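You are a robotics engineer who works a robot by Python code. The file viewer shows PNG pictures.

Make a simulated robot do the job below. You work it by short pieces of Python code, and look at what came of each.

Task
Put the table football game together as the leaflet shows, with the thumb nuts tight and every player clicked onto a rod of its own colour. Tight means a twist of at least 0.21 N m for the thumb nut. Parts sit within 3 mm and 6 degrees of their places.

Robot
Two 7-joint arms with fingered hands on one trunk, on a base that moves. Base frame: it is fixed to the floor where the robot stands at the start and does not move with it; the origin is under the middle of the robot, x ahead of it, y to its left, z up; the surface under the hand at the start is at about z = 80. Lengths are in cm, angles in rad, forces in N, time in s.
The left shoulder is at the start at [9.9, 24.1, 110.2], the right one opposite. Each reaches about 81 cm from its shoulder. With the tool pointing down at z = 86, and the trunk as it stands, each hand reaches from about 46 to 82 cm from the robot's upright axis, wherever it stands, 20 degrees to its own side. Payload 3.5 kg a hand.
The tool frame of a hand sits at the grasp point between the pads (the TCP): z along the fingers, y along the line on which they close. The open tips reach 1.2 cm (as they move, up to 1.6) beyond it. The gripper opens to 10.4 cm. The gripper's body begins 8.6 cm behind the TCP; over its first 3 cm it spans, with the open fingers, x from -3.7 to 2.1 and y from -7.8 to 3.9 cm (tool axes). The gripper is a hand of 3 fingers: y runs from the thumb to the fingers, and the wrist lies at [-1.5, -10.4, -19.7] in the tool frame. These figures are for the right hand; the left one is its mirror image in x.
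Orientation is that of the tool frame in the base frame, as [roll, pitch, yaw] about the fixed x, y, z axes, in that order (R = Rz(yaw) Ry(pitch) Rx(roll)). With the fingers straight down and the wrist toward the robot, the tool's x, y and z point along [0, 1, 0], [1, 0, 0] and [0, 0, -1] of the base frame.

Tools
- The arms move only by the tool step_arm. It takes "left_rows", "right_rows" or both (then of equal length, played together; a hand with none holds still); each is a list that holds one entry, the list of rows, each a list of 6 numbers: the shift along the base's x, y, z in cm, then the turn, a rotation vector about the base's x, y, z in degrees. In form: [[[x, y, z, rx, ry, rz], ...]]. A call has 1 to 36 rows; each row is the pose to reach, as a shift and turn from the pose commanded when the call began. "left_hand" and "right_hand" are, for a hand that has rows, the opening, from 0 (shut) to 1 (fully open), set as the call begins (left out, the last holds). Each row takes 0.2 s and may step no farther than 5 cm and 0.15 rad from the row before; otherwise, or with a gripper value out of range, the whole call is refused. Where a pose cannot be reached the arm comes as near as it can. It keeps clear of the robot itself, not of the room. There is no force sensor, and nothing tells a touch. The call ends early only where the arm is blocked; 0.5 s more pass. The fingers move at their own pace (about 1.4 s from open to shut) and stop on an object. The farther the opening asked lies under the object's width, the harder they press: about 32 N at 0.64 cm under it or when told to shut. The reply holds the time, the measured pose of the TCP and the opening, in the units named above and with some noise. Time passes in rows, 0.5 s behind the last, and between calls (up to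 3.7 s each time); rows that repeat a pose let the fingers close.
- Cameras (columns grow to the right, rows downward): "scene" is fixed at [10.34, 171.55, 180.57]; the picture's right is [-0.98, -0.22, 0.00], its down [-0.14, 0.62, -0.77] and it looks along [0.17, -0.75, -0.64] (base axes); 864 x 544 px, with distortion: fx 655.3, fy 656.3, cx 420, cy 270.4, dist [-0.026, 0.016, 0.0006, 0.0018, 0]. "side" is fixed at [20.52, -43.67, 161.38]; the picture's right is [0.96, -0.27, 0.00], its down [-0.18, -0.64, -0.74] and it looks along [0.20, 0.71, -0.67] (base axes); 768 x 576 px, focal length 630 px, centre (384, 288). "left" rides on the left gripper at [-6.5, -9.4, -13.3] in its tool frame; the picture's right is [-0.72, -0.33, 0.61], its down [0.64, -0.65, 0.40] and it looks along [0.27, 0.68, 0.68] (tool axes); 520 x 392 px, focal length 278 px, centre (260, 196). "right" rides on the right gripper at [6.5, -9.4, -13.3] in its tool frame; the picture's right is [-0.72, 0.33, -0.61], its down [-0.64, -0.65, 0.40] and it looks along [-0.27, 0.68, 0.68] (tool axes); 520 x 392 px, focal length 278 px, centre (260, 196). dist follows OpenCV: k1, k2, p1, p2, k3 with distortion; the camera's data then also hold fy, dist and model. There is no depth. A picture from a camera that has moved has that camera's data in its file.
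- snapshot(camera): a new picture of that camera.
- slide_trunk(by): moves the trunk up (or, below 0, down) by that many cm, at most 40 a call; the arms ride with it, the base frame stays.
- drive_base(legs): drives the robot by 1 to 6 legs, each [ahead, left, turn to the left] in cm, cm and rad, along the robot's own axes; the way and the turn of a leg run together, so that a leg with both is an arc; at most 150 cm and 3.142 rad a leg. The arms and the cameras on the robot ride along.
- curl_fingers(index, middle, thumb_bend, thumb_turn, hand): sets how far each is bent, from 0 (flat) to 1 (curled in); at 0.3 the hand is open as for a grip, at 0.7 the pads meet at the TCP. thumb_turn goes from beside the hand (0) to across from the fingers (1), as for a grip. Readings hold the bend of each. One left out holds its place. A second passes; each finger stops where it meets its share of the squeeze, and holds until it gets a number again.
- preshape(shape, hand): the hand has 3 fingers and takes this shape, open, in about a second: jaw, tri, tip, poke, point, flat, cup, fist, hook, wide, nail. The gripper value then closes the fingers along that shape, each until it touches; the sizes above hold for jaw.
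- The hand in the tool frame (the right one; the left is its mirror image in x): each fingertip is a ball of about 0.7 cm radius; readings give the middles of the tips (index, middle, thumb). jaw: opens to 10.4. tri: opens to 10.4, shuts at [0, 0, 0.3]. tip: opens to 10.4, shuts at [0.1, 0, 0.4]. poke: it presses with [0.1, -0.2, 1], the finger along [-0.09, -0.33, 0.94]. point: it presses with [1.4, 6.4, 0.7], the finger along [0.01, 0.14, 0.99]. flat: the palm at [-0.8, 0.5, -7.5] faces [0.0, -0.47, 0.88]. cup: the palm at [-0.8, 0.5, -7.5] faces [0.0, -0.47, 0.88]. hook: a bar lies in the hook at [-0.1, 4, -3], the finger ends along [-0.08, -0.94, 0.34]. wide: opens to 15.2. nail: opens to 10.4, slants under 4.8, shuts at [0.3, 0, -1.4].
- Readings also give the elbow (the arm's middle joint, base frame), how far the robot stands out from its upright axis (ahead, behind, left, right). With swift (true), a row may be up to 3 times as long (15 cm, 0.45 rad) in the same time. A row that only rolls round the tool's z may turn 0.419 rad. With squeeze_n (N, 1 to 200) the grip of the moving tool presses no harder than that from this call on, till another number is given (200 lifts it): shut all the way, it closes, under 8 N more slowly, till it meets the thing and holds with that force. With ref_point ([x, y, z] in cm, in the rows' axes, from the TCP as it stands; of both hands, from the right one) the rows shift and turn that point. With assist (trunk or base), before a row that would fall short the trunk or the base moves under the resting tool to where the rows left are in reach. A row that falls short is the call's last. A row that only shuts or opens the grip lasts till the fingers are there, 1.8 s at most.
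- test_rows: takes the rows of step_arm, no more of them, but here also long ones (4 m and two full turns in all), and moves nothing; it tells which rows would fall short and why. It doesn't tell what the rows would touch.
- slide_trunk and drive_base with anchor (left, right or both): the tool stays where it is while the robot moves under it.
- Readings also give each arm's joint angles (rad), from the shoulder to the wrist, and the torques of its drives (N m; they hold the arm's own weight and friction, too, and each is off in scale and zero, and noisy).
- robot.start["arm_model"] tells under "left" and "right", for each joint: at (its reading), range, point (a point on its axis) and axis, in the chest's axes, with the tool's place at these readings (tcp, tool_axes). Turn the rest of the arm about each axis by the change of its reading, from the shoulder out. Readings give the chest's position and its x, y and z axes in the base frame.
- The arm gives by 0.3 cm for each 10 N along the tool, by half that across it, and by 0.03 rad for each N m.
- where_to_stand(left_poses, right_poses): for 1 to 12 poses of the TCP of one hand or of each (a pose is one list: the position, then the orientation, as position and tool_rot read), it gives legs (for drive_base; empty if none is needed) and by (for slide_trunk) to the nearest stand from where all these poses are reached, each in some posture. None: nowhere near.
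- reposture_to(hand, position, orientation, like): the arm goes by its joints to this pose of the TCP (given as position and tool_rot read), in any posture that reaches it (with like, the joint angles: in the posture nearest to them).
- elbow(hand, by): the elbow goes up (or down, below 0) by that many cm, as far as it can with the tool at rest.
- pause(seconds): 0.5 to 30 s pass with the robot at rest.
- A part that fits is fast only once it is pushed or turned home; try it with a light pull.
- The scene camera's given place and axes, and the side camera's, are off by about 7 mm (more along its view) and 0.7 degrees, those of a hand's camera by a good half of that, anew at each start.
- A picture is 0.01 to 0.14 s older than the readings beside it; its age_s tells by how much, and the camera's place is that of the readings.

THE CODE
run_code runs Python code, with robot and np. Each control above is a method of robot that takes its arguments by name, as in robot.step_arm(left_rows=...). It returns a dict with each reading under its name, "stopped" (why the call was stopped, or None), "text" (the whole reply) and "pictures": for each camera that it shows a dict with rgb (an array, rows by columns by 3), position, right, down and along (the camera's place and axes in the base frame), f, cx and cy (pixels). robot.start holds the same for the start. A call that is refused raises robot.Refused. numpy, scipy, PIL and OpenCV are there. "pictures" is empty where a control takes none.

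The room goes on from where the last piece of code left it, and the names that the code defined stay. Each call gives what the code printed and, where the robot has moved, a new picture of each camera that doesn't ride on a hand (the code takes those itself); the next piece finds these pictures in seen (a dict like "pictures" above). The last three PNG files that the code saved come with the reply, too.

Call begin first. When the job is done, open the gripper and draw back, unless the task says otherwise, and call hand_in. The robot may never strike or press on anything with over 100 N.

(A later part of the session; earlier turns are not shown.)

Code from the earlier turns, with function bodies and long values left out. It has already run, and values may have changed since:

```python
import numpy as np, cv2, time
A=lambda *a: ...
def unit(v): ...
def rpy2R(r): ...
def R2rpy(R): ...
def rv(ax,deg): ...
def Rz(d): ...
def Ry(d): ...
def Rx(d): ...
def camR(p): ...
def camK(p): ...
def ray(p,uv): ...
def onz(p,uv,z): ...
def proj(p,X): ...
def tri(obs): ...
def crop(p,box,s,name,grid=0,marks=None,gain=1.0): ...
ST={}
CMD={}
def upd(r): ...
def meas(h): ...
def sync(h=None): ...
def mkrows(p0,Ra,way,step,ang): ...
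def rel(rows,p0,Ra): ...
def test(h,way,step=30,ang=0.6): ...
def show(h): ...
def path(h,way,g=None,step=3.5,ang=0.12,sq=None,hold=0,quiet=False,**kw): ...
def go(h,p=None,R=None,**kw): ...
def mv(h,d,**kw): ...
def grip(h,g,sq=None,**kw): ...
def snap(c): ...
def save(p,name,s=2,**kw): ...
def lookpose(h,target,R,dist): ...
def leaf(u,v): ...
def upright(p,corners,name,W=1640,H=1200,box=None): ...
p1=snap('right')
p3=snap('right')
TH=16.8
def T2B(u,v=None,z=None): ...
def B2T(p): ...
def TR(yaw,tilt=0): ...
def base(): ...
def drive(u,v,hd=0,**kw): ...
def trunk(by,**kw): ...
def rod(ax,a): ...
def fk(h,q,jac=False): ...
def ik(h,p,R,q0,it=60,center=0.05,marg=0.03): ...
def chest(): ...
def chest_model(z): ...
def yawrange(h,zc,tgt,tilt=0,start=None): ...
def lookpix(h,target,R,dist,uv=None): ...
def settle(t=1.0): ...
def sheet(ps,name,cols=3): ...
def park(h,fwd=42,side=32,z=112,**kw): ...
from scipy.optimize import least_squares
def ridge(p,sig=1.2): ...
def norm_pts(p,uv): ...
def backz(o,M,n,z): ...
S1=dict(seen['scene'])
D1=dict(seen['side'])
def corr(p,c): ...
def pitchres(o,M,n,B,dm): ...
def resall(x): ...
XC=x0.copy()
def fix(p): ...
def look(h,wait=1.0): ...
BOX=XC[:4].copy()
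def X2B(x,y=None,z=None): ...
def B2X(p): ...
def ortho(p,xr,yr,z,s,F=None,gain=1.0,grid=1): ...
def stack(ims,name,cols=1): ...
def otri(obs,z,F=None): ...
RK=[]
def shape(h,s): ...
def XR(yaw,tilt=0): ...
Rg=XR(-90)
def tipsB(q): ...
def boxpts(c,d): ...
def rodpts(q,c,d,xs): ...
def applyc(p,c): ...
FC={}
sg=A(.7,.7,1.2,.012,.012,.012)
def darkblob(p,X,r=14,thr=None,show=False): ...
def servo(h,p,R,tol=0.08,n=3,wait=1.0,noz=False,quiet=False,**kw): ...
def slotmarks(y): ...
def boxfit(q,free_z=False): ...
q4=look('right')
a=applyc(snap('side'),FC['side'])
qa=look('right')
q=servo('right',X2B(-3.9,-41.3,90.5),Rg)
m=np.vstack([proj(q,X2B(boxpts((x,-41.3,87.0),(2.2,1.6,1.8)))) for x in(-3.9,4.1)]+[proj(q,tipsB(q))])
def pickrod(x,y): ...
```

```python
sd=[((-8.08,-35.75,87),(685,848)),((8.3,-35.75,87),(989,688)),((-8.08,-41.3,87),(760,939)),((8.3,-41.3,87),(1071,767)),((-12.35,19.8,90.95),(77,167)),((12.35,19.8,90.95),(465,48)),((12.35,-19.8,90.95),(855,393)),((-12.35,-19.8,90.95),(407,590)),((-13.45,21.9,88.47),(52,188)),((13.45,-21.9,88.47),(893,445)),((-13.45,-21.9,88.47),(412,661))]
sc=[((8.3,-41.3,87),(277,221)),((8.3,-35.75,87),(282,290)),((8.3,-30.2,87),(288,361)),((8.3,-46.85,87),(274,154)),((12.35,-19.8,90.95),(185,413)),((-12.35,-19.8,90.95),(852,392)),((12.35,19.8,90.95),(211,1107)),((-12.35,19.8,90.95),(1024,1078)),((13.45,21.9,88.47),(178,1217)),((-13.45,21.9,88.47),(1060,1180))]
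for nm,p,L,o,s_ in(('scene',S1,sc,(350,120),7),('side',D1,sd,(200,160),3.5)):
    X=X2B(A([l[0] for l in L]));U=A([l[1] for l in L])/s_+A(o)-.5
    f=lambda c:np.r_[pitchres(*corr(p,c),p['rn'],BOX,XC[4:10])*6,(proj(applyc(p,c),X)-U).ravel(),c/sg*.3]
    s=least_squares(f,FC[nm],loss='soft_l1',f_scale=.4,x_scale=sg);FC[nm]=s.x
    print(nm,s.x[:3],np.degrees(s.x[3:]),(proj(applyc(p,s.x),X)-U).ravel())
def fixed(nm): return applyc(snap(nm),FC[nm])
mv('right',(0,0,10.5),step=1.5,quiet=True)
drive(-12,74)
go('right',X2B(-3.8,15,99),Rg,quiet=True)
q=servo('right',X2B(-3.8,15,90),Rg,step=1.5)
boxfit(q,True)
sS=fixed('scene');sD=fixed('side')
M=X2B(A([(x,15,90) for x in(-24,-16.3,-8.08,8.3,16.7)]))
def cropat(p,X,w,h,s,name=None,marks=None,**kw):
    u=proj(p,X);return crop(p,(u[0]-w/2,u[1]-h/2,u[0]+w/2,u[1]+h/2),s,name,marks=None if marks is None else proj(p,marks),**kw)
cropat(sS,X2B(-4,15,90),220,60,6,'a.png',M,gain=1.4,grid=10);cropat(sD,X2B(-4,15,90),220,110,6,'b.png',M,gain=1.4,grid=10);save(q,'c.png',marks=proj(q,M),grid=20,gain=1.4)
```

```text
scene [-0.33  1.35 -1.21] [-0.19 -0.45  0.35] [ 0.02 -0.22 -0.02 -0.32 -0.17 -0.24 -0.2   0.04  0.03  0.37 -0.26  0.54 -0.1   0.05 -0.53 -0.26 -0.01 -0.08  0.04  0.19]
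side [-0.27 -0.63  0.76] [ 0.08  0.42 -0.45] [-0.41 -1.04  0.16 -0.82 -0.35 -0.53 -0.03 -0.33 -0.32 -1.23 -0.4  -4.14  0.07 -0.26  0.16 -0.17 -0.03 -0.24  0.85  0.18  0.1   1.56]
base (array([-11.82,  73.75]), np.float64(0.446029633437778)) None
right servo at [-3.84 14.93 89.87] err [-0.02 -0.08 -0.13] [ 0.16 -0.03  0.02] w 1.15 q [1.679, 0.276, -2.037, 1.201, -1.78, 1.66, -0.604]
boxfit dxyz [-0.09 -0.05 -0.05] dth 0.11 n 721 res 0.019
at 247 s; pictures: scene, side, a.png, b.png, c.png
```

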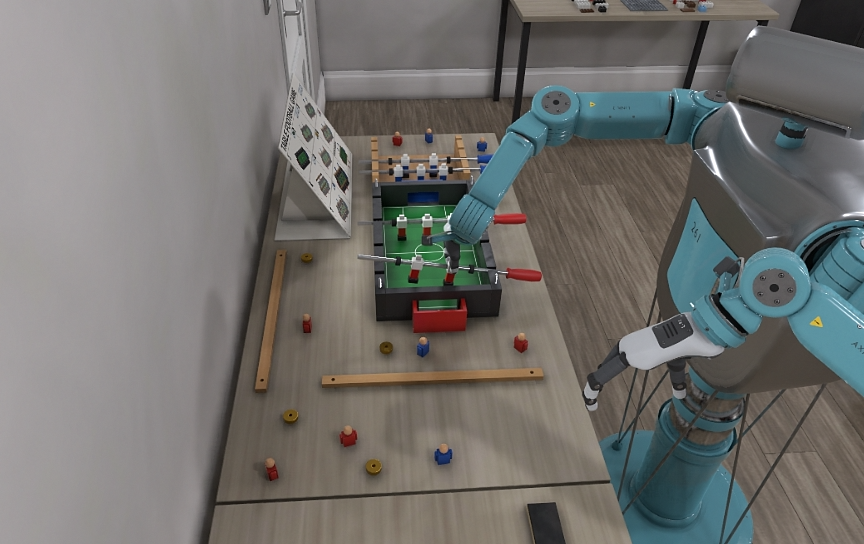

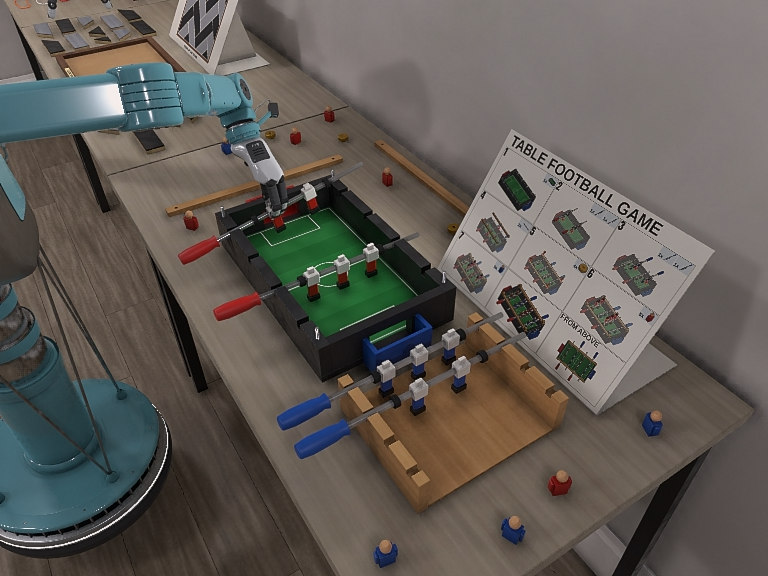

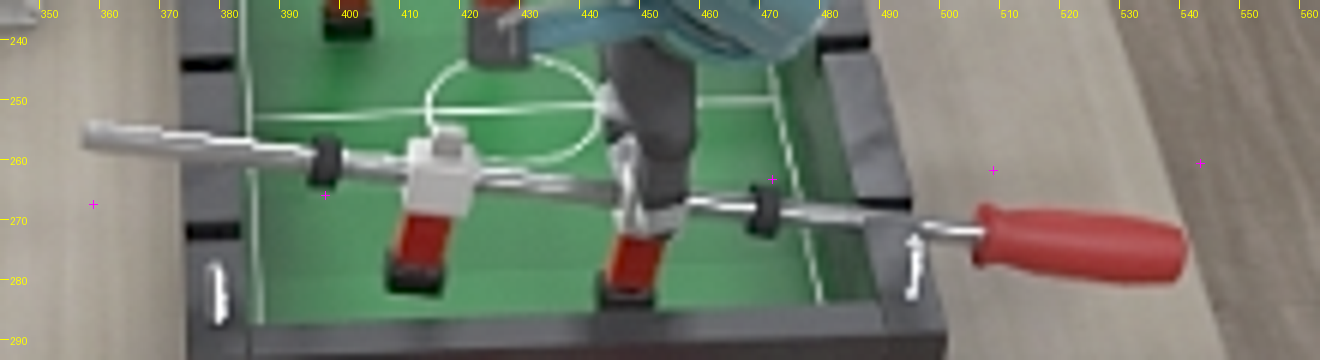

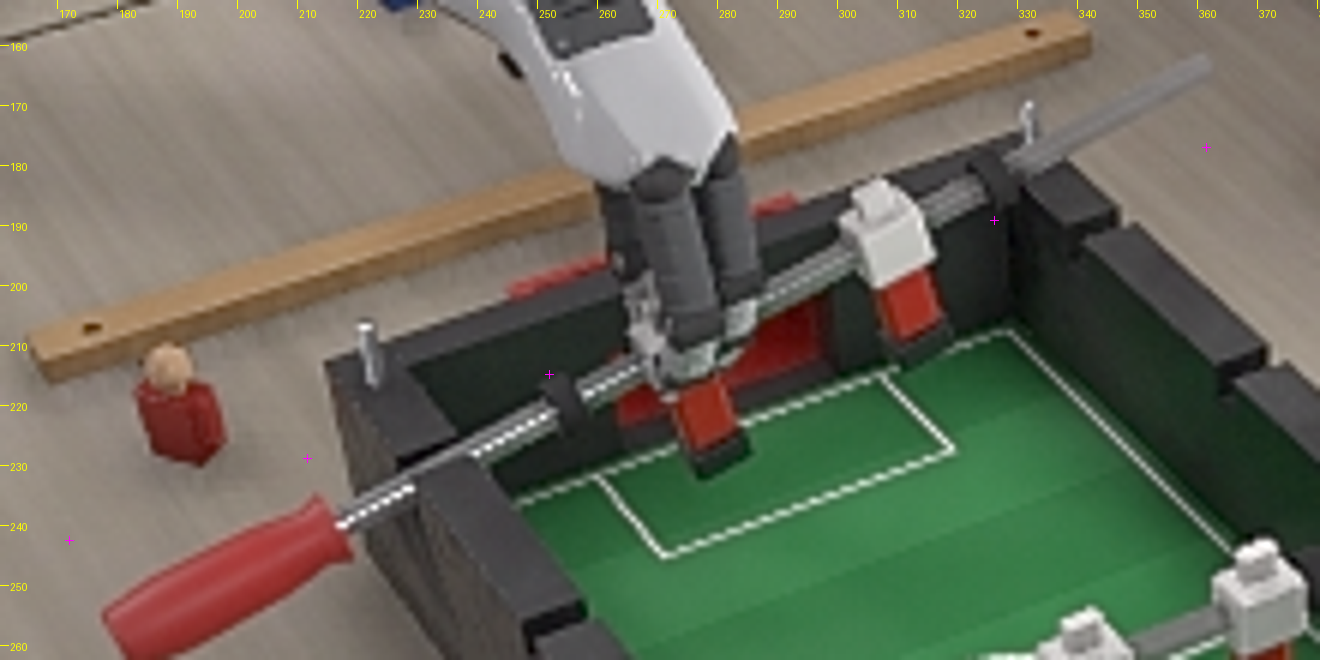

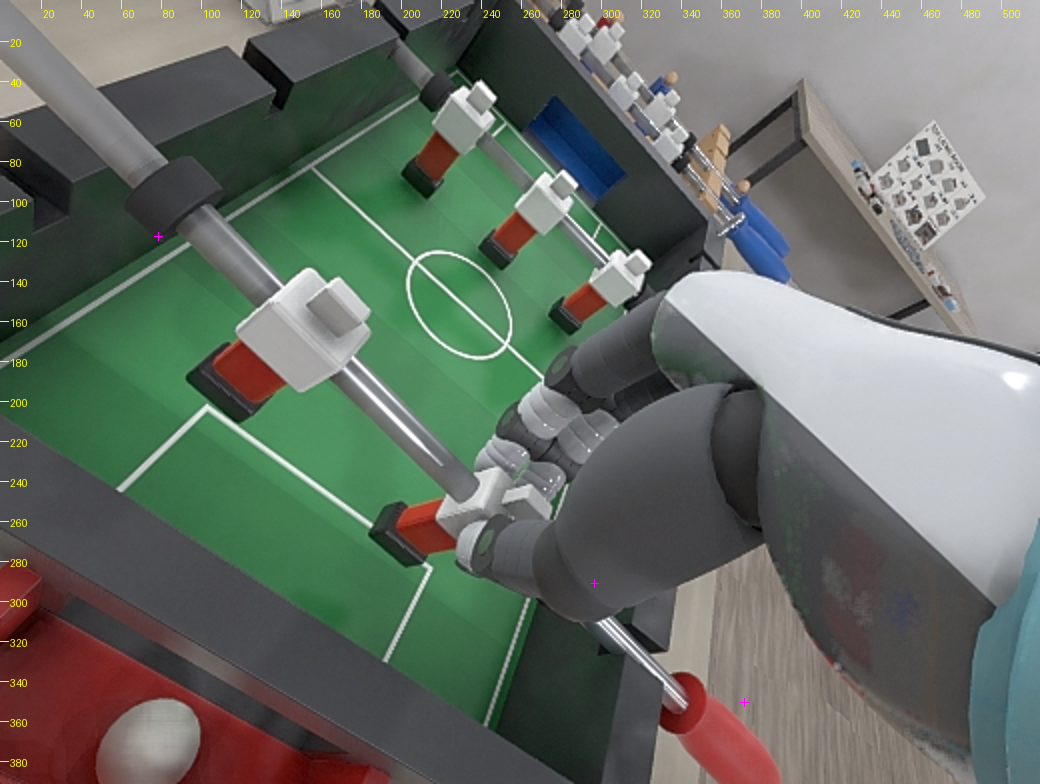

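```python
a,e=tri([(sS,(357.5,256)),(sD,(361.5,163))]);print(B2X(a),e)
b,e=tri([(sS,(397.5,260.6)),(sD,(326,182)),(q,(86.5,97.5))]);print(B2X(b),e)
c,e=tri([(sS,(470.8,268.4)),(sD,(253.8,219))]);print(B2X(c),e)
d,e=tri([(sS,(507,272.4)),(sD,(216,240.3)),(q,(341,353))]);print(B2X(d),e)
print(q['tips'])
```

```text
[16.89 15.09 93.29] [0.01 0.01]
[ 8.32 15.01 91.66] [0.08 0.09 0.1 ]
[-7.81 15.25 88.79] [0. 0.]
[-16.08  15.12  87.17] [0.04 0.09 0.12]
[[ 0.71  1.23  0.32]
 [-0.91  1.33  0.43]
 [ 0.   -1.43  0.26]]
at 247 s; pictures: none, as the robot has not moved
```

```python
def pivot(h,P,axis,deg,n=6,shift=(0,0,0),**kw):
    p,R=CMD[h];way=[]
    for i in range(1,n+1):
        Q=rv(axis,deg*i/n);way.append((P+Q@(p-P)+A(shift)*i/n,Q@R))
    return path(h,way,**kw)
EX=X2B(1,0,0)-X2B(0,0,0);EY=X2B(0,1,0)-X2B(0,0,0);EZ=A(0,0,1)
pivot('right',X2B(-13,15.1,87.8),EY,9.7,n=8,shift=-0.05*EY)
q=look('right');print(B2X(q['hand'][0]))
sS=fixed('scene');sD=fixed('side')
M=X2B(A([(x,15,87.9) for x in(-24,-16.3,-8.08,8.3,16.7)]))
cropat(sS,X2B(-4,15,90),220,60,6,'a.png',M,gain=1.4,grid=10);cropat(sD,X2B(-4,15,90),220,110,6,'b.png',M,gain=1.4,grid=10);save(q,'c.png',marks=proj(q,M),grid=20,gain=1.4)
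```

```text
right p [26.92 62.28 88.17] err [ 0.08 -0.13 -0.25] rerr [-0.08  0.14 -0.24] w 1.15 q [1.6, 0.157, -2.028, 0.88, -1.705, 1.709, -0.871]
[-3.61 14.86 88.3 ]
at 250 s; pictures: scene, side, a.png, b.png, c.png
```

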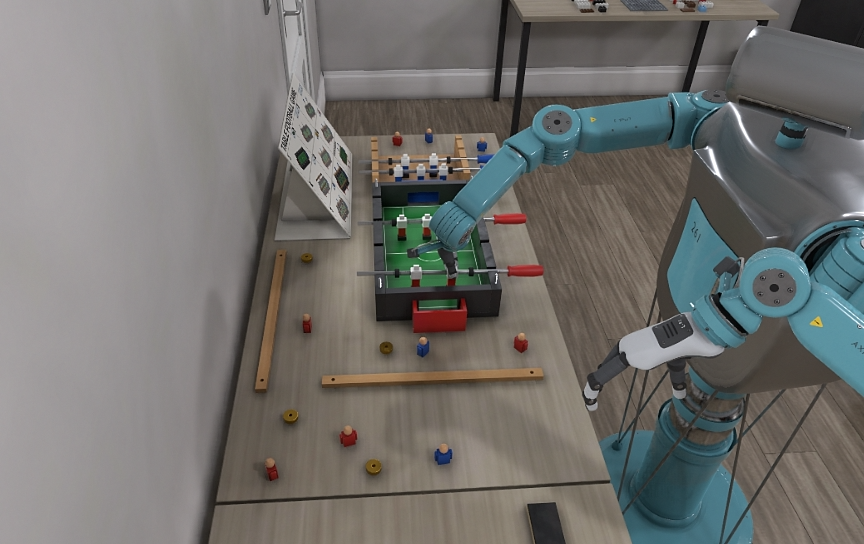

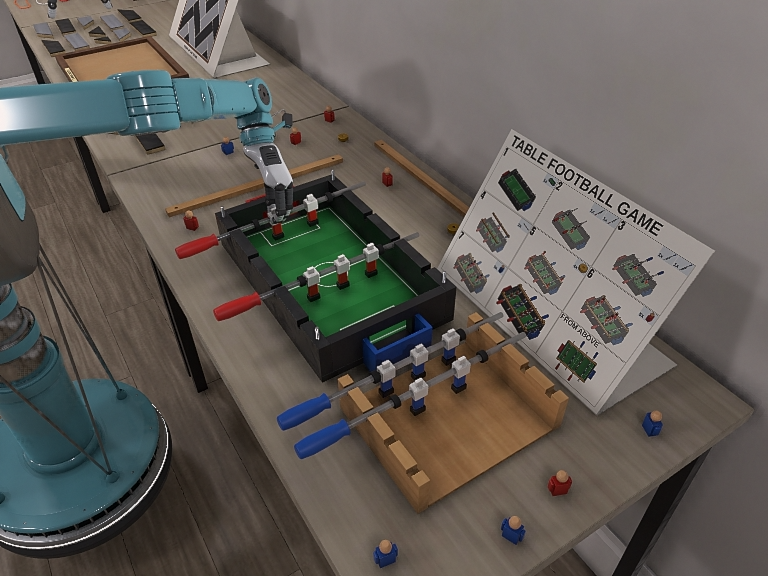

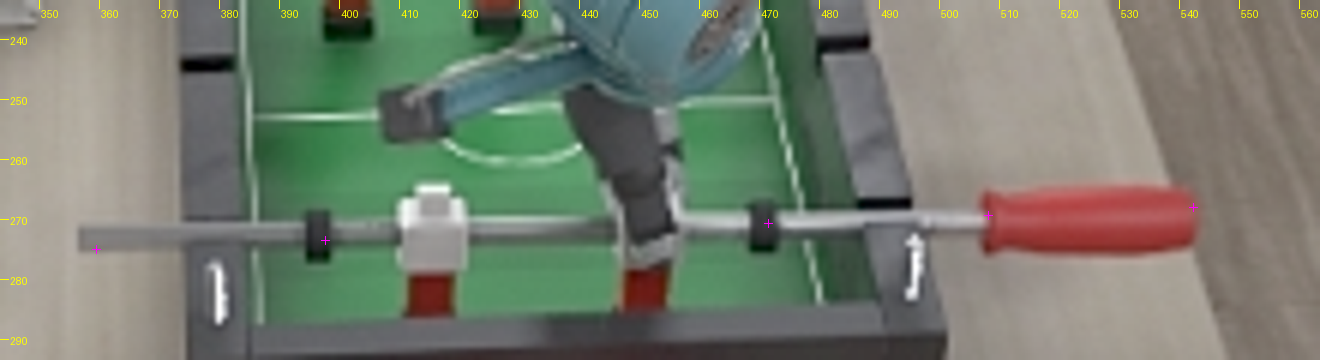

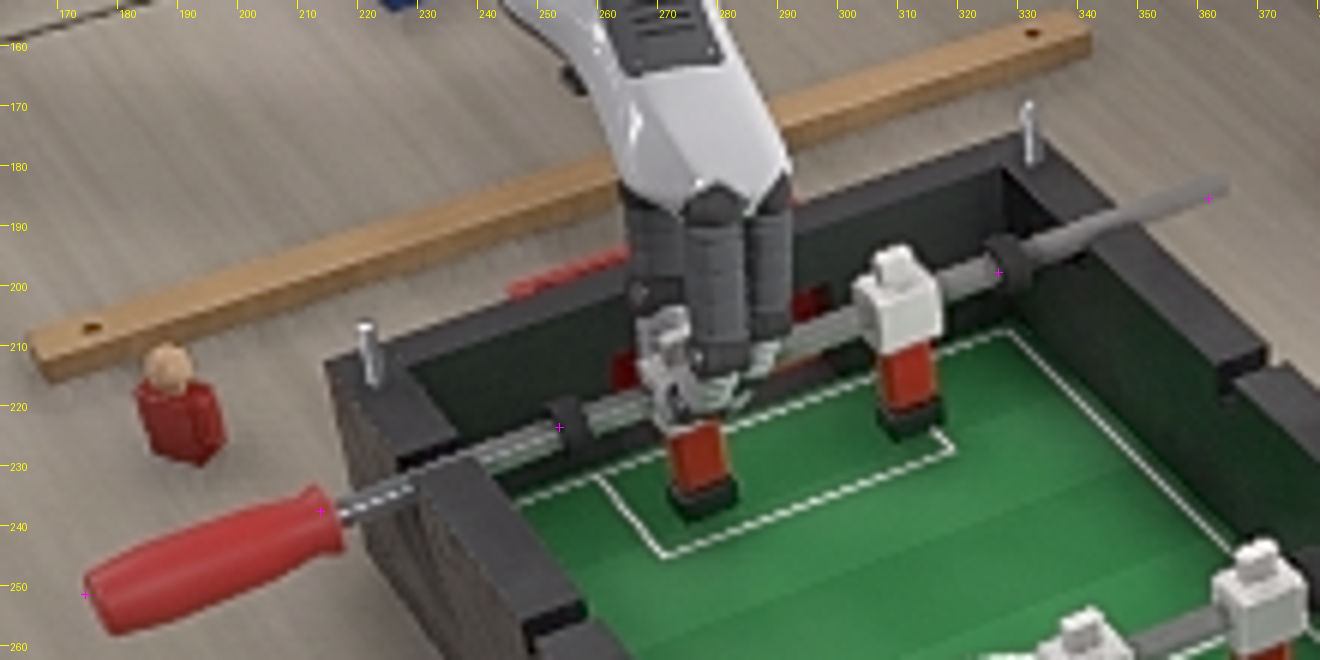

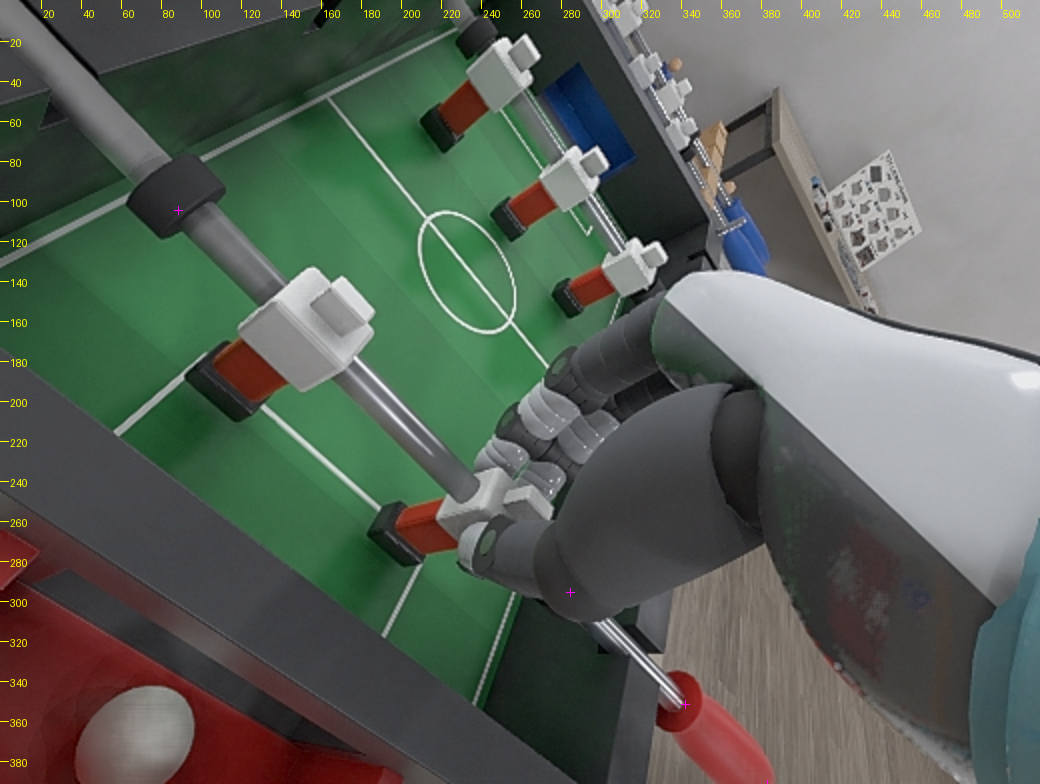

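```python
mv('right',(0,0,-0.2),quiet=True)
grip('right',0.31,hold=2,quiet=True)
go('right',X2B(-3.8,15,100),Rg,step=2,quiet=True)
drive(-5,30)
go('right',X2B(-3.8,-35.75,101),Rg)
def yawway(p,a,b,st=30,tilt=0):
    n=int(np.ceil(abs(b-a)/st));return [(p,XR(a+(b-a)*i/n,tilt)) for i in range(1,n+1)]
for y in(-35.75,-25,-15):
    p=X2B(-3.8,y,101)
    print(y,test('right',[(X2B(-3.8,-35.75,87),Rg),(X2B(-3.8,-35.75,101),Rg),(p,Rg)]+yawway(p,-90,-270)+[(X2B(3.8,-15,101),None),(X2B(3.8,-15,88),None)],ang=1))
```

```text
base (array([-5.39, 30.26]), np.float64(0.7325085310031909)) None
right p [ 41.34  13.62 100.88] err [ 0.26 -0.13 -0.12] rerr [-0.07 -0.08 -0.02] w 3.32 q [2.014, 0.644, -2.077, 1.777, -1.679, 1.798, -0.506]
-35.75 right hand would fall short: row 10, 11 (row 10: joint 7 at its end (1 is at the shoulder); short by 2.5 cm and 0.698 rad; another posture of the arm reaches the last pose; with assist the robot looks for a place from which the rows are in reach)
right fingertips at the last pose, as now bent (base frame): [[41.0, 37.8, 87.5], [42.7, 38.3, 87.5], [43.3, 33.6, 87.6]]
-25 right hand would fall short: row 10, 11 (row 10: joint 7 at its end (1 is at the shoulder); short by 1.4 cm and 0.681 rad; another posture of the arm reaches the last pose; with assist the robot looks for a place from which the rows are in reach)
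right fingertips at the last pose, as now bent (base frame): [[41.0, 37.8, 87.5], [42.7, 38.3, 87.5], [43.3, 33.6, 87.6]]
-15 right hand would fall short: row 10, 11 (row 10: joint 7 at its end (1 is at the shoulder); short by 1.0 cm and 0.646 rad; another posture of the arm reaches the last pose; with assist the robot looks for a place from which the rows are in reach)
right fingertips at the last pose, as now bent (base frame): [[41.0, 37.8, 87.5], [42.7, 38.3, 87.5], [43.3, 33.6, 87.6]]
at 258 s; pictures: scene, side
```

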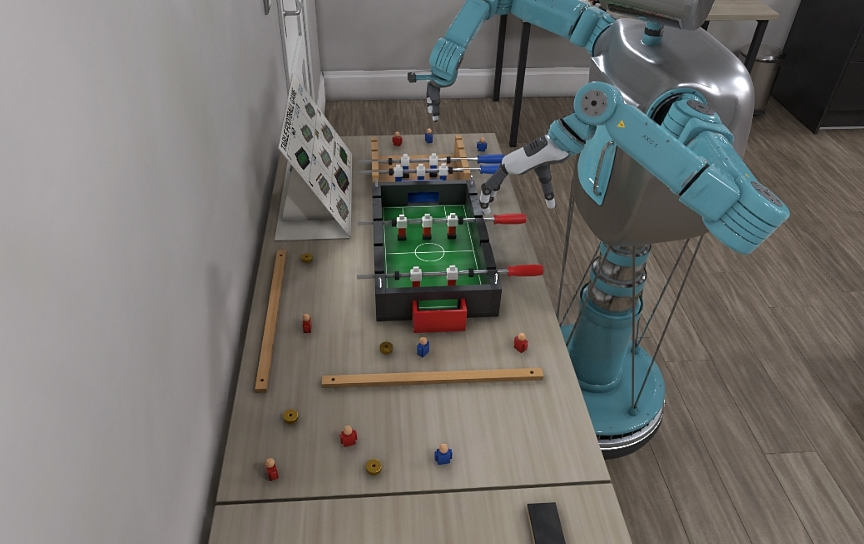

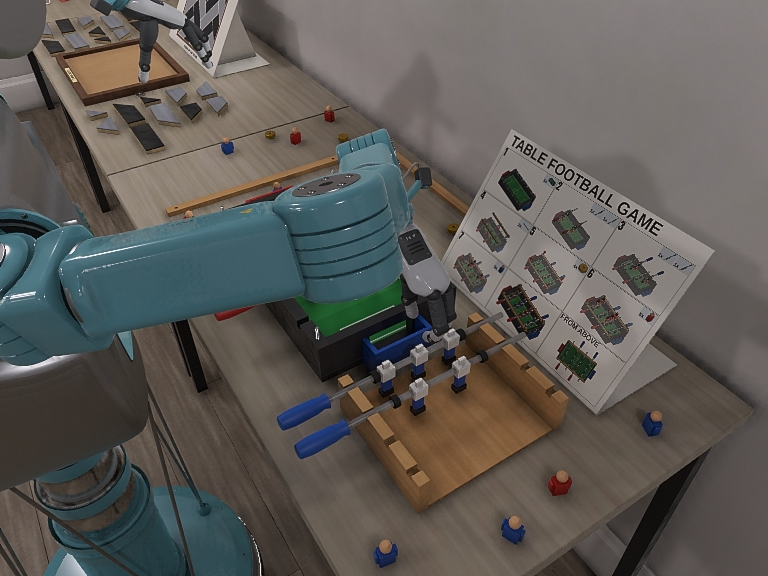

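```python
def chain(h,way,q0,cs=None,step=6,ang=0.2,verbose=True):
    c,Rc=cs if cs is not None else chest()
    q=A(q0);p0,Ra=way[0];q,e=ik(h,Rc.T@(p0-c),Rc.T@Ra,q,it=120);out=[(q,e)]
    pc,Rp=p0,Ra
    for w in way[1:]:
        rows=mkrows(pc,Rp,[w],step,ang);em=0
        for p,R in rows:
            q,e=ik(h,Rc.T@(p-c),Rc.T@R,q,it=30);em=max(em,e)
        pc,Rp=rows[-1];out.append((q,em))
    if verbose:
        for q,e in out: print(q,round(e,2))
    return out
def chest_at(u,v,hd=0,z=None):
    z=z or ST['chest position'][2];c,R=chest_model(z);Q=Rz(TH+hd);return T2B(u,v,0)+Q@c,Q@R
q0=A(ST['right_joint angles'])+A(0,0,0,0,np.pi,0,np.pi);q0[5]*=-1
p=X2B(-3.8,-25,101)
way=[(X2B(-3.8,-35.75,87),Rg),(X2B(-3.8,-35.75,101),Rg),(p,Rg)]+yawway(p,-90,90,45)+[(X2B(3.8,-15,101),None),(X2B(3.8,-15,88),None)]
for u,v in((-8,30),(-10,36)):
    print(u,v);chain('right',way,q0,chest_at(u,v))
```

```text
-8 30
[ 1.55  0.56 -1.88  1.49  1.13 -1.72  2.58] 0.0
[ 2.    0.57 -2.08  1.63  1.47 -1.77  2.55] 0.0
[ 2.01  0.25 -2.1   1.48  1.66 -1.75  2.68] 0.0
[ 1.95  0.52 -1.94  1.89  1.17 -1.63  2.16] 0.0
[ 1.77  0.83 -1.73  2.05  0.95 -1.27  1.36] 0.0
[ 1.71  0.95 -1.65  1.88  1.45 -0.87  0.2 ] 0.0
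[ 1.57  0.79 -1.44  1.48  2.01 -1.21 -0.98] 0.0
[ 1.58  0.33 -1.39  0.92  1.95 -1.28 -1.06] 0.0
[ 1.35  0.23 -1.35  0.71  1.87 -1.17 -1.28] 0.0
-10 36
[ 1.49  0.66 -1.79  1.4   1.02 -1.69  2.4 ] 0.0
[ 1.96  0.69 -2.03  1.54  1.34 -1.76  2.37] 0.0
[ 1.98  0.4  -2.07  1.47  1.53 -1.77  2.55] 0.0
[ 1.86  0.7  -1.85  1.87  1.06 -1.62  1.97] 0.0
[ 1.68  0.97 -1.62  1.98  0.97 -1.21  1.13] 0.0
[ 1.63  1.03 -1.54  1.75  1.59 -0.91 -0.08] 0.0
[ 1.53  0.82 -1.36  1.3   2.03 -1.35 -1.15] 0.0
[ 1.58  0.35 -1.34  0.73  1.96 -1.4  -1.24] 0.0
[ 1.38  0.18 -1.27  0.38  1.89 -1.3  -1.54] 0.0
at 258 s; pictures: none, as the robot has not moved
```

```python
def repost(h,p,R,like):
    r=upd(robot.reposture_to(hand=h,position=[float(x) for x in p],orientation=[float(x) for x in R2rpy(R)],like=[float(x) for x in like]));sync(h)
    print(r['stopped']);show(h)
pp=T2B(40,6,114)
go('right',pp,XR(-50))
qq=chain('right',[(pp,XR(-50))],[1.95,0.52,-1.94,1.89,1.17,-1.63,2.16])[0][0]
repost('right',pp,XR(-50),qq)
way=[(X2B(-3.8,-35.75,101),Rg),(X2B(-3.8,-35.75,87),Rg),(X2B(-3.8,-35.75,101),Rg),(p,Rg)]+yawway(p,-90,90,45)+[(X2B(3.8,-15,101),None),(X2B(3.8,-15,88),None)]
print(test('right',way,ang=1))
```

```text
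right p [ 36.46  17.25 113.88] err [-0.1  -0.06 -0.12] rerr [-0.26  0.13  0.09] w 3.32 q [2.377, 0.744, -1.97, 2.103, -1.646, 1.758, -1.045]
[ 2.42  0.73 -2.02  2.11  1.52 -1.72  2.11] 0.0
None
right p [ 36.56  17.33 113.98] err [0. 0. 0.] rerr [0. 0. 0.] w 3.32 q [2.365, 0.749, -1.957, 2.103, 1.491, -1.763, 2.096]
every row is in reach
right fingertips at the last pose, as now bent (base frame): [[40.9, 37.7, 87.6], [42.7, 38.2, 87.6], [43.2, 33.5, 87.7]]
at 265 s; pictures: scene, side
```

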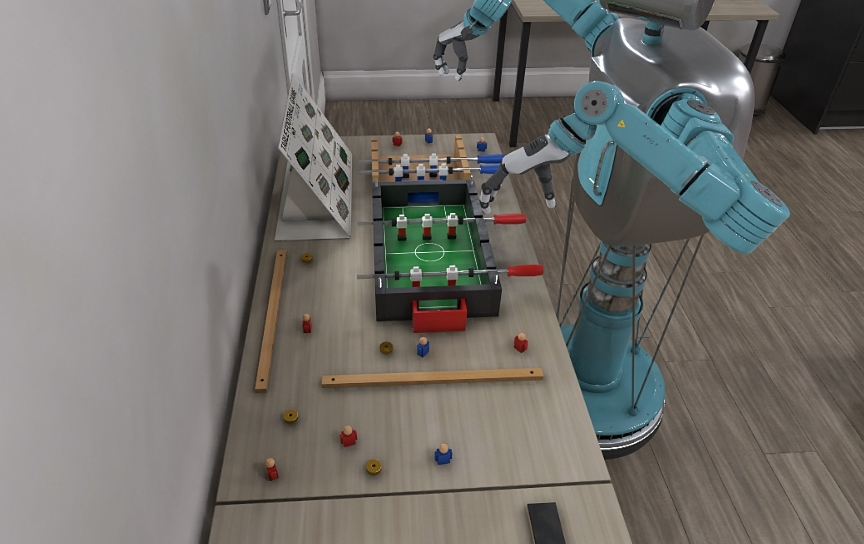

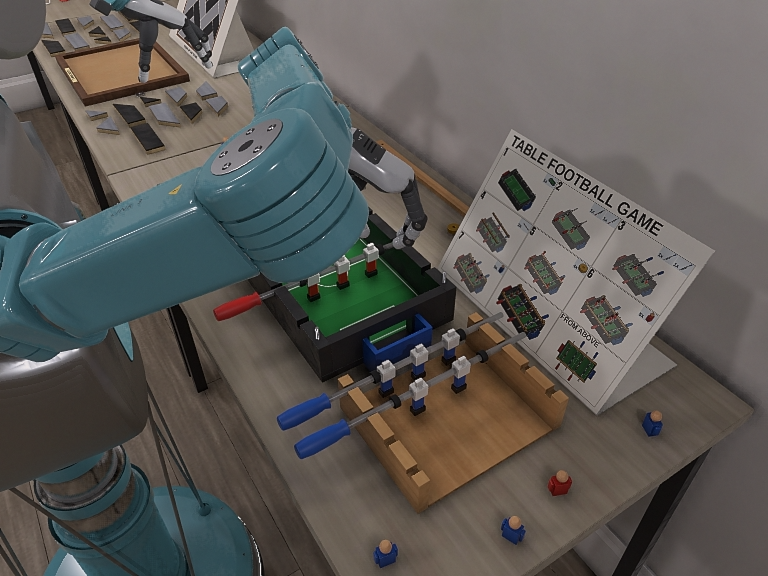

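```python
cS=applyc(S1,FC['scene']);cD=applyc(D1,FC['side']);f1,f3=fix(p1),fix(p3)
for n,ob in dict(TL=[(cS,(278.5,148)),(cD,(511.5,129))],BL=[(cS,(350.3,236.5)),(f3,(8,175.5))],BR=[(cD,(597.5,414)),(RK[0],(287,121))],TR=[(cS,(293,80)),(cD,(714,251))],mid=[(cD,(586.5,271.5)),(f1,(185.5,187.5))]).items():
    X,e=tri(ob);print(n,B2X(X),e)
go('right',X2B(-3.8,-35.75,101),Rg,quiet=True)
q=servo('right',X2B(-3.8,-35.75,90.5),Rg)
m=np.vstack([proj(q,X2B(boxpts((x,-35.75,87.0),(2.2,1.6,1.8)))) for x in(-3.8,4.2)]+[proj(q,tipsB(q))])
crop(q,(100,150,300,330),6,'a.png',marks=m,gain=1.2)
```

```text
TL [ 34.32  -9.01 106.54] [0.02 0.02]
BL [19.43 -8.81 80.94] [0.03 0.03]
BR [ 18.3  -52.04  83.91] [0.81 0.81]
TR [ 34.82 -50.31 105.59] [0.57 0.57]
mid [ 27.85 -36.64  96.53] [0.62 0.62]
right servo at [ -3.78 -35.67  90.51] err [-0.01  0.09  0.01] [ 0.01 -0.08 -0.13] w 3.32 q [1.85, 0.56, -2.206, 1.695, 1.372, -1.6, 2.733]
at 272 s; pictures: scene, side, a.png
```

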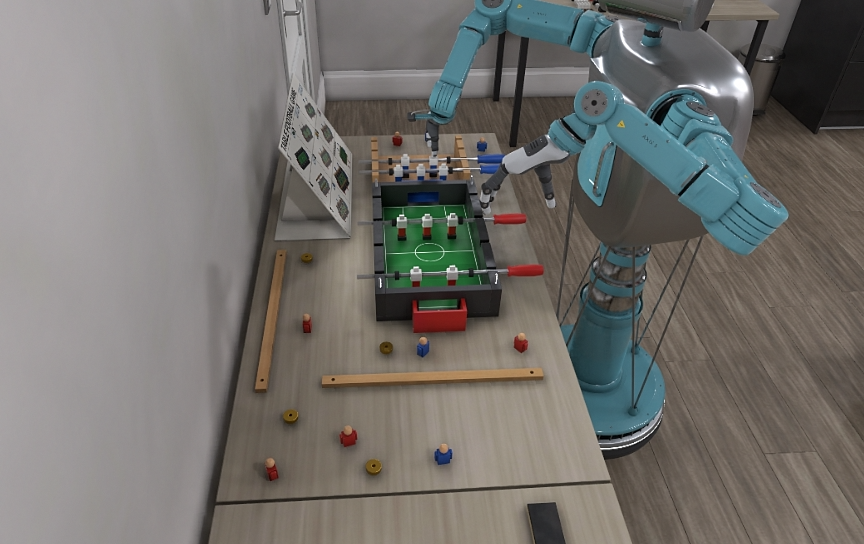

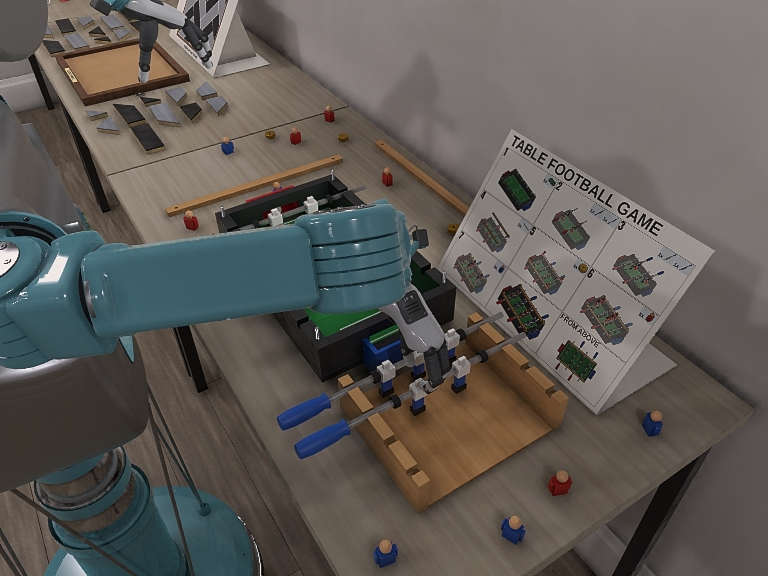

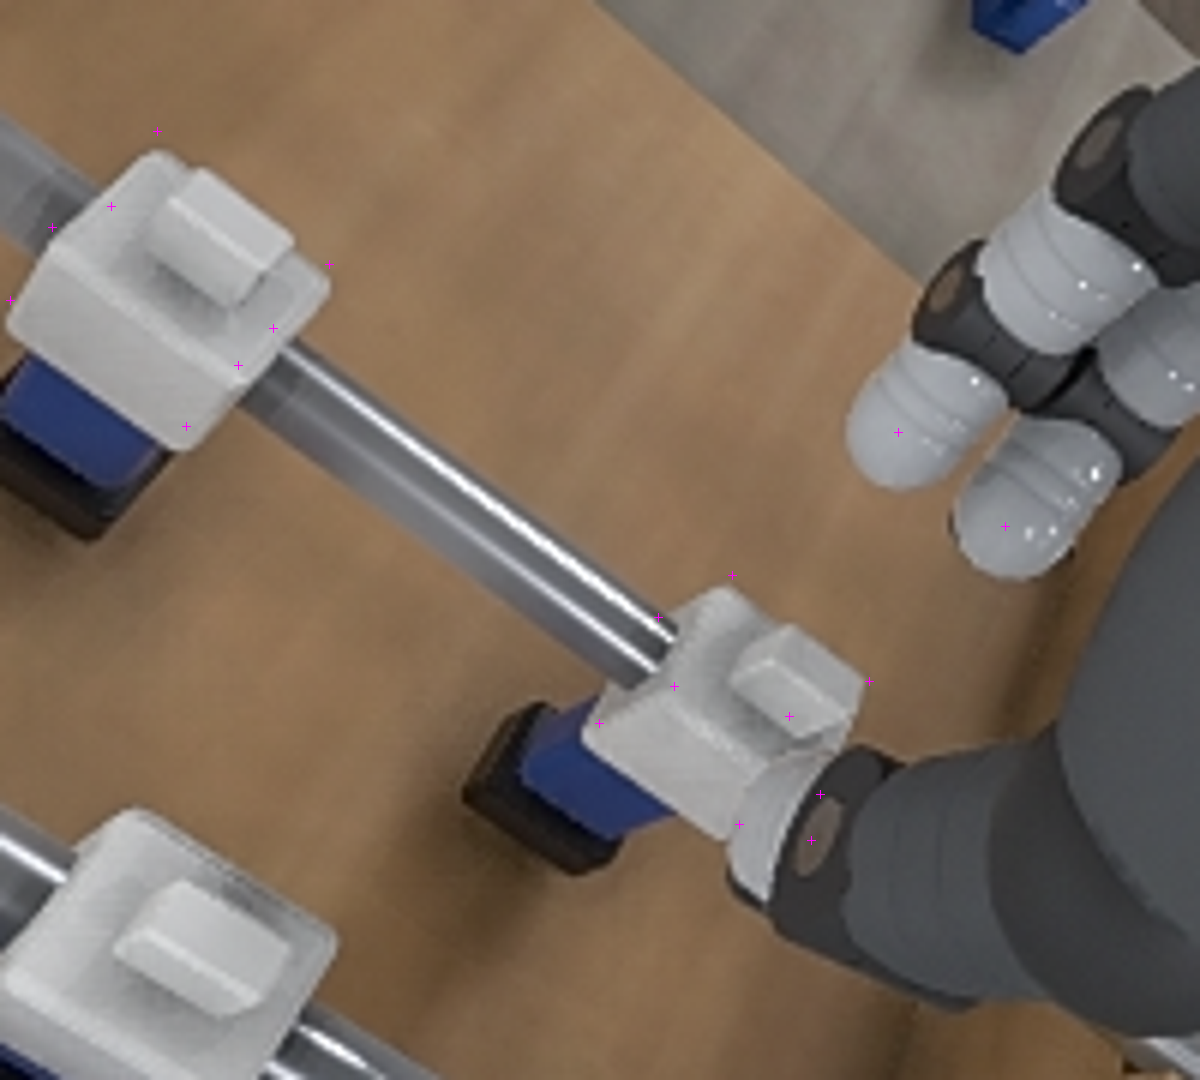

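```python
servo('right',X2B(-3.8,-35.62,87.05),Rg,step=1.2,n=2,noz=True)
grip('right',0,sq=200,hold=2,quiet=True)
q1=look('right',0.5);print(q1['tips'],B2X(q1['hand'][0]),ST['right_gripper_width'])
mv('right',(0,0,2.0),step=0.8,quiet=True)
q2=look('right',0.5);print(q2['tips'],ST['right_gripper_width'])
if ST['right_gripper_width']>0.95:
    p=X2B(-3.8,-25,101)
    path('right',[(X2B(-3.8,-35.62,101),Rg,3),(p,XR(-60))]+yawway(p,-60,60,30)+[(X2B(1.0,-15,101),XR(90))],ang=0.135)
    q=look('right',0.5)
    sS=fixed('scene');sD=fixed('side')
    M=X2B(A([(-x-2.8,-15,101) for x in(-24,-16.3,-8.08,8.3,16.7)]))
    cropat(sS,X2B(1,-15,101),220,80,6,'a.png',M,gain=1.4,grid=10);cropat(sD,X2B(1,-15,101),360,220,3.5,'b.png',M,gain=1.4,grid=20);sheet([q1,q2,q],'c.png')
```

```text
right servo at [ -3.79 -35.56  87.16] err [-0.01  0.06  0.11] [ 0.01 -0.08 -0.21] w 3.32 q [1.719, 0.553, -2.155, 1.628, 1.285, -1.592, 2.737]
[[ 0.91  1.43  0.4 ]
 [-1.31  1.45  0.29]
 [-0.01 -1.39  0.22]] [ -3.74 -35.61  87.14] 1.33
[[ 1.01  1.36  0.38]
 [-1.12  1.42  0.45]
 [-0.01 -1.39  0.22]] 1.27
right p [ 39.63  35.02 101.04] err [-0.13  0.01  0.04] rerr [-0.03  0.17  0.07] w 1.23 q [1.785, 0.531, -1.792, 1.349, 2.213, -0.99, -0.949]
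at 286 s; pictures: scene, side, a.png, b.png, c.png
```

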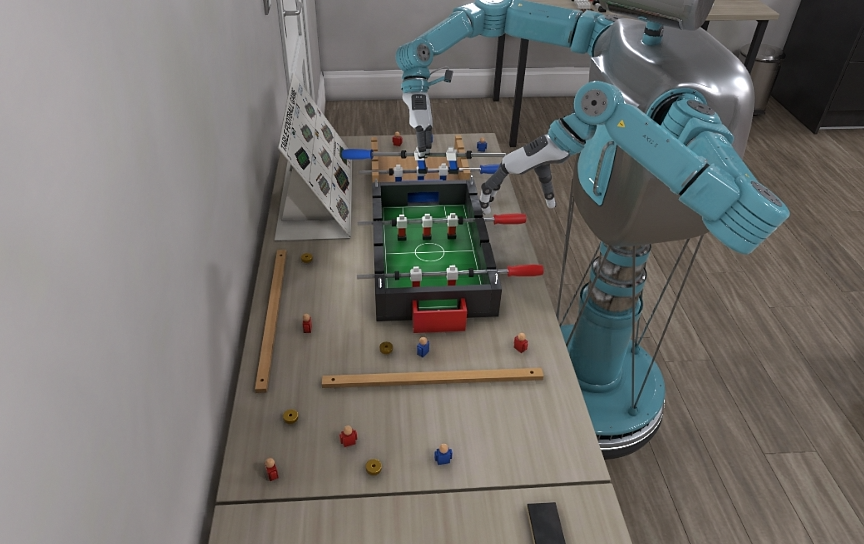

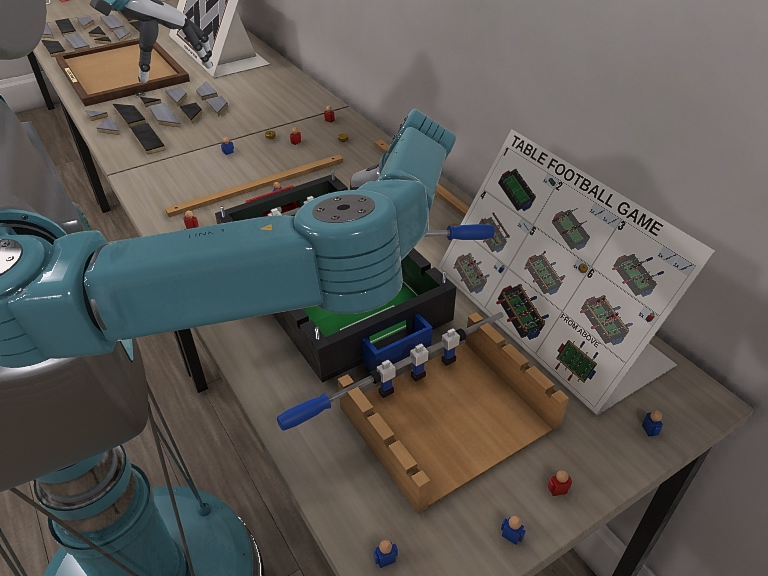

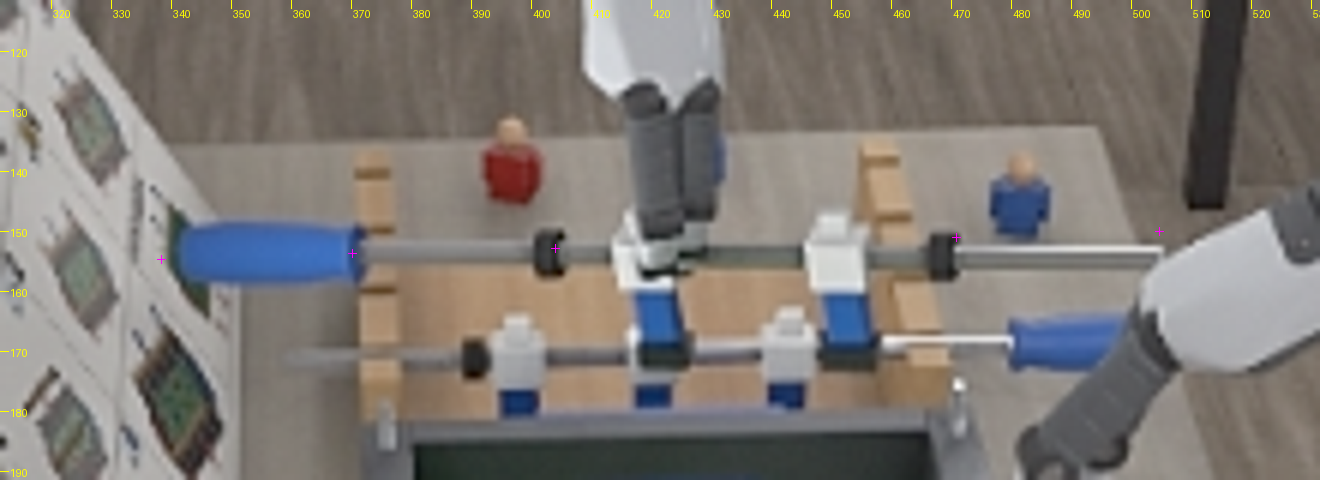

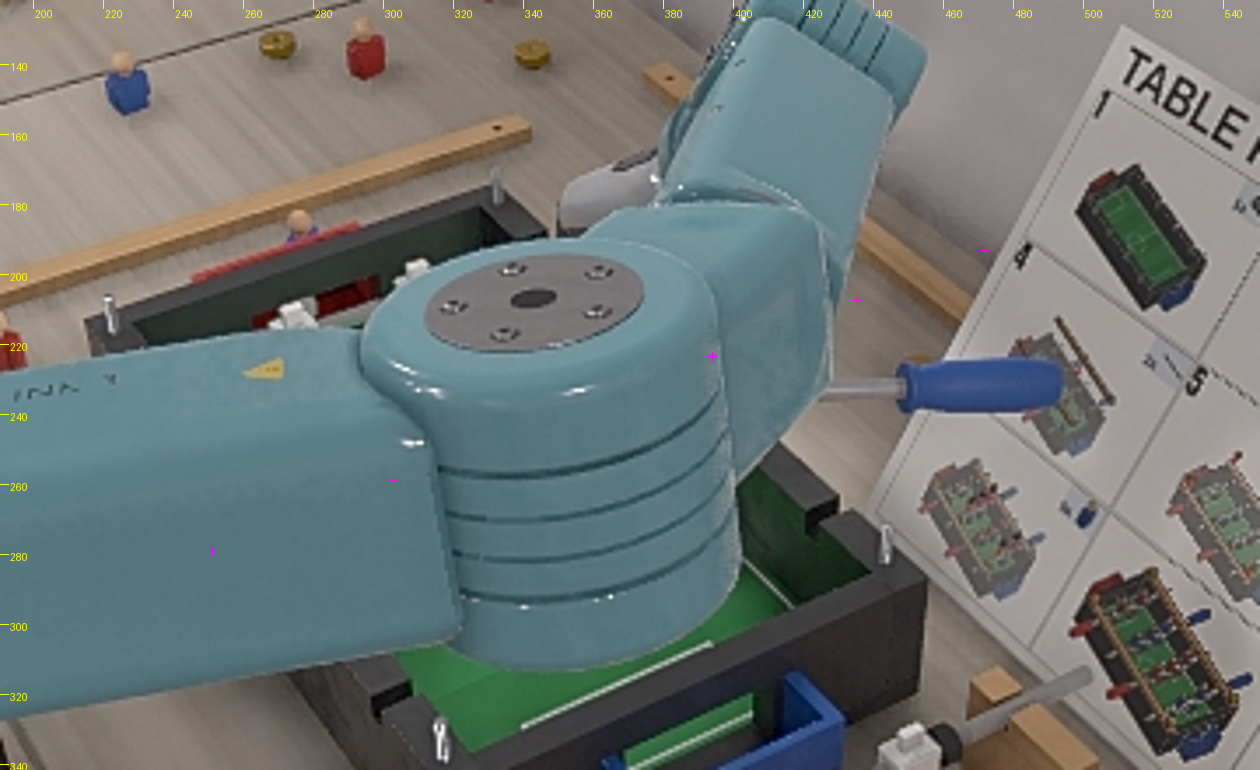

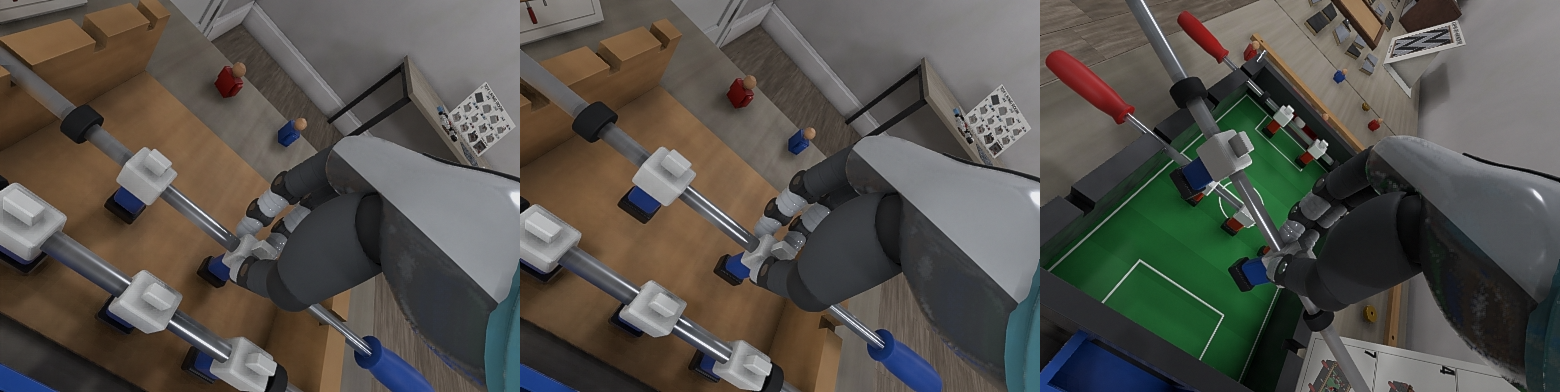

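```python
for n,ob in dict(end=[(sS,(341.3,153.7)),(sD,(493,230.5))],fl=[(sS,(372,153.5)),(sD,(448,232.5))],c1=[(sS,(403,153.5)),(q,(279,321))],c2=[(sS,(468.5,154)),(q,(148,92))]).items():
    X,e=tri(ob);print(n,B2X(X),e)
print(q['tips'],B2X(q['hand'][0]))
crop(q,(100,0,360,392),3.5,'a.png',gain=1.4,grid=20)
```

```text
end [ 20.82 -21.69  97.46] [0.08 0.08]
fl [ 13.09 -19.27  98.67] [0.02 0.02]
c1 [  5.49 -16.89  99.8 ] [0.04 0.04]
c2 [ -9.96 -11.41 102.24] [0.02 0.02]
[[ 0.78  1.18  0.38]
 [-0.6   1.13  0.32]
 [ 0.24 -1.31  0.2 ]] [  1.02 -15.03 101.04]
at 286 s; pictures: a.png
```

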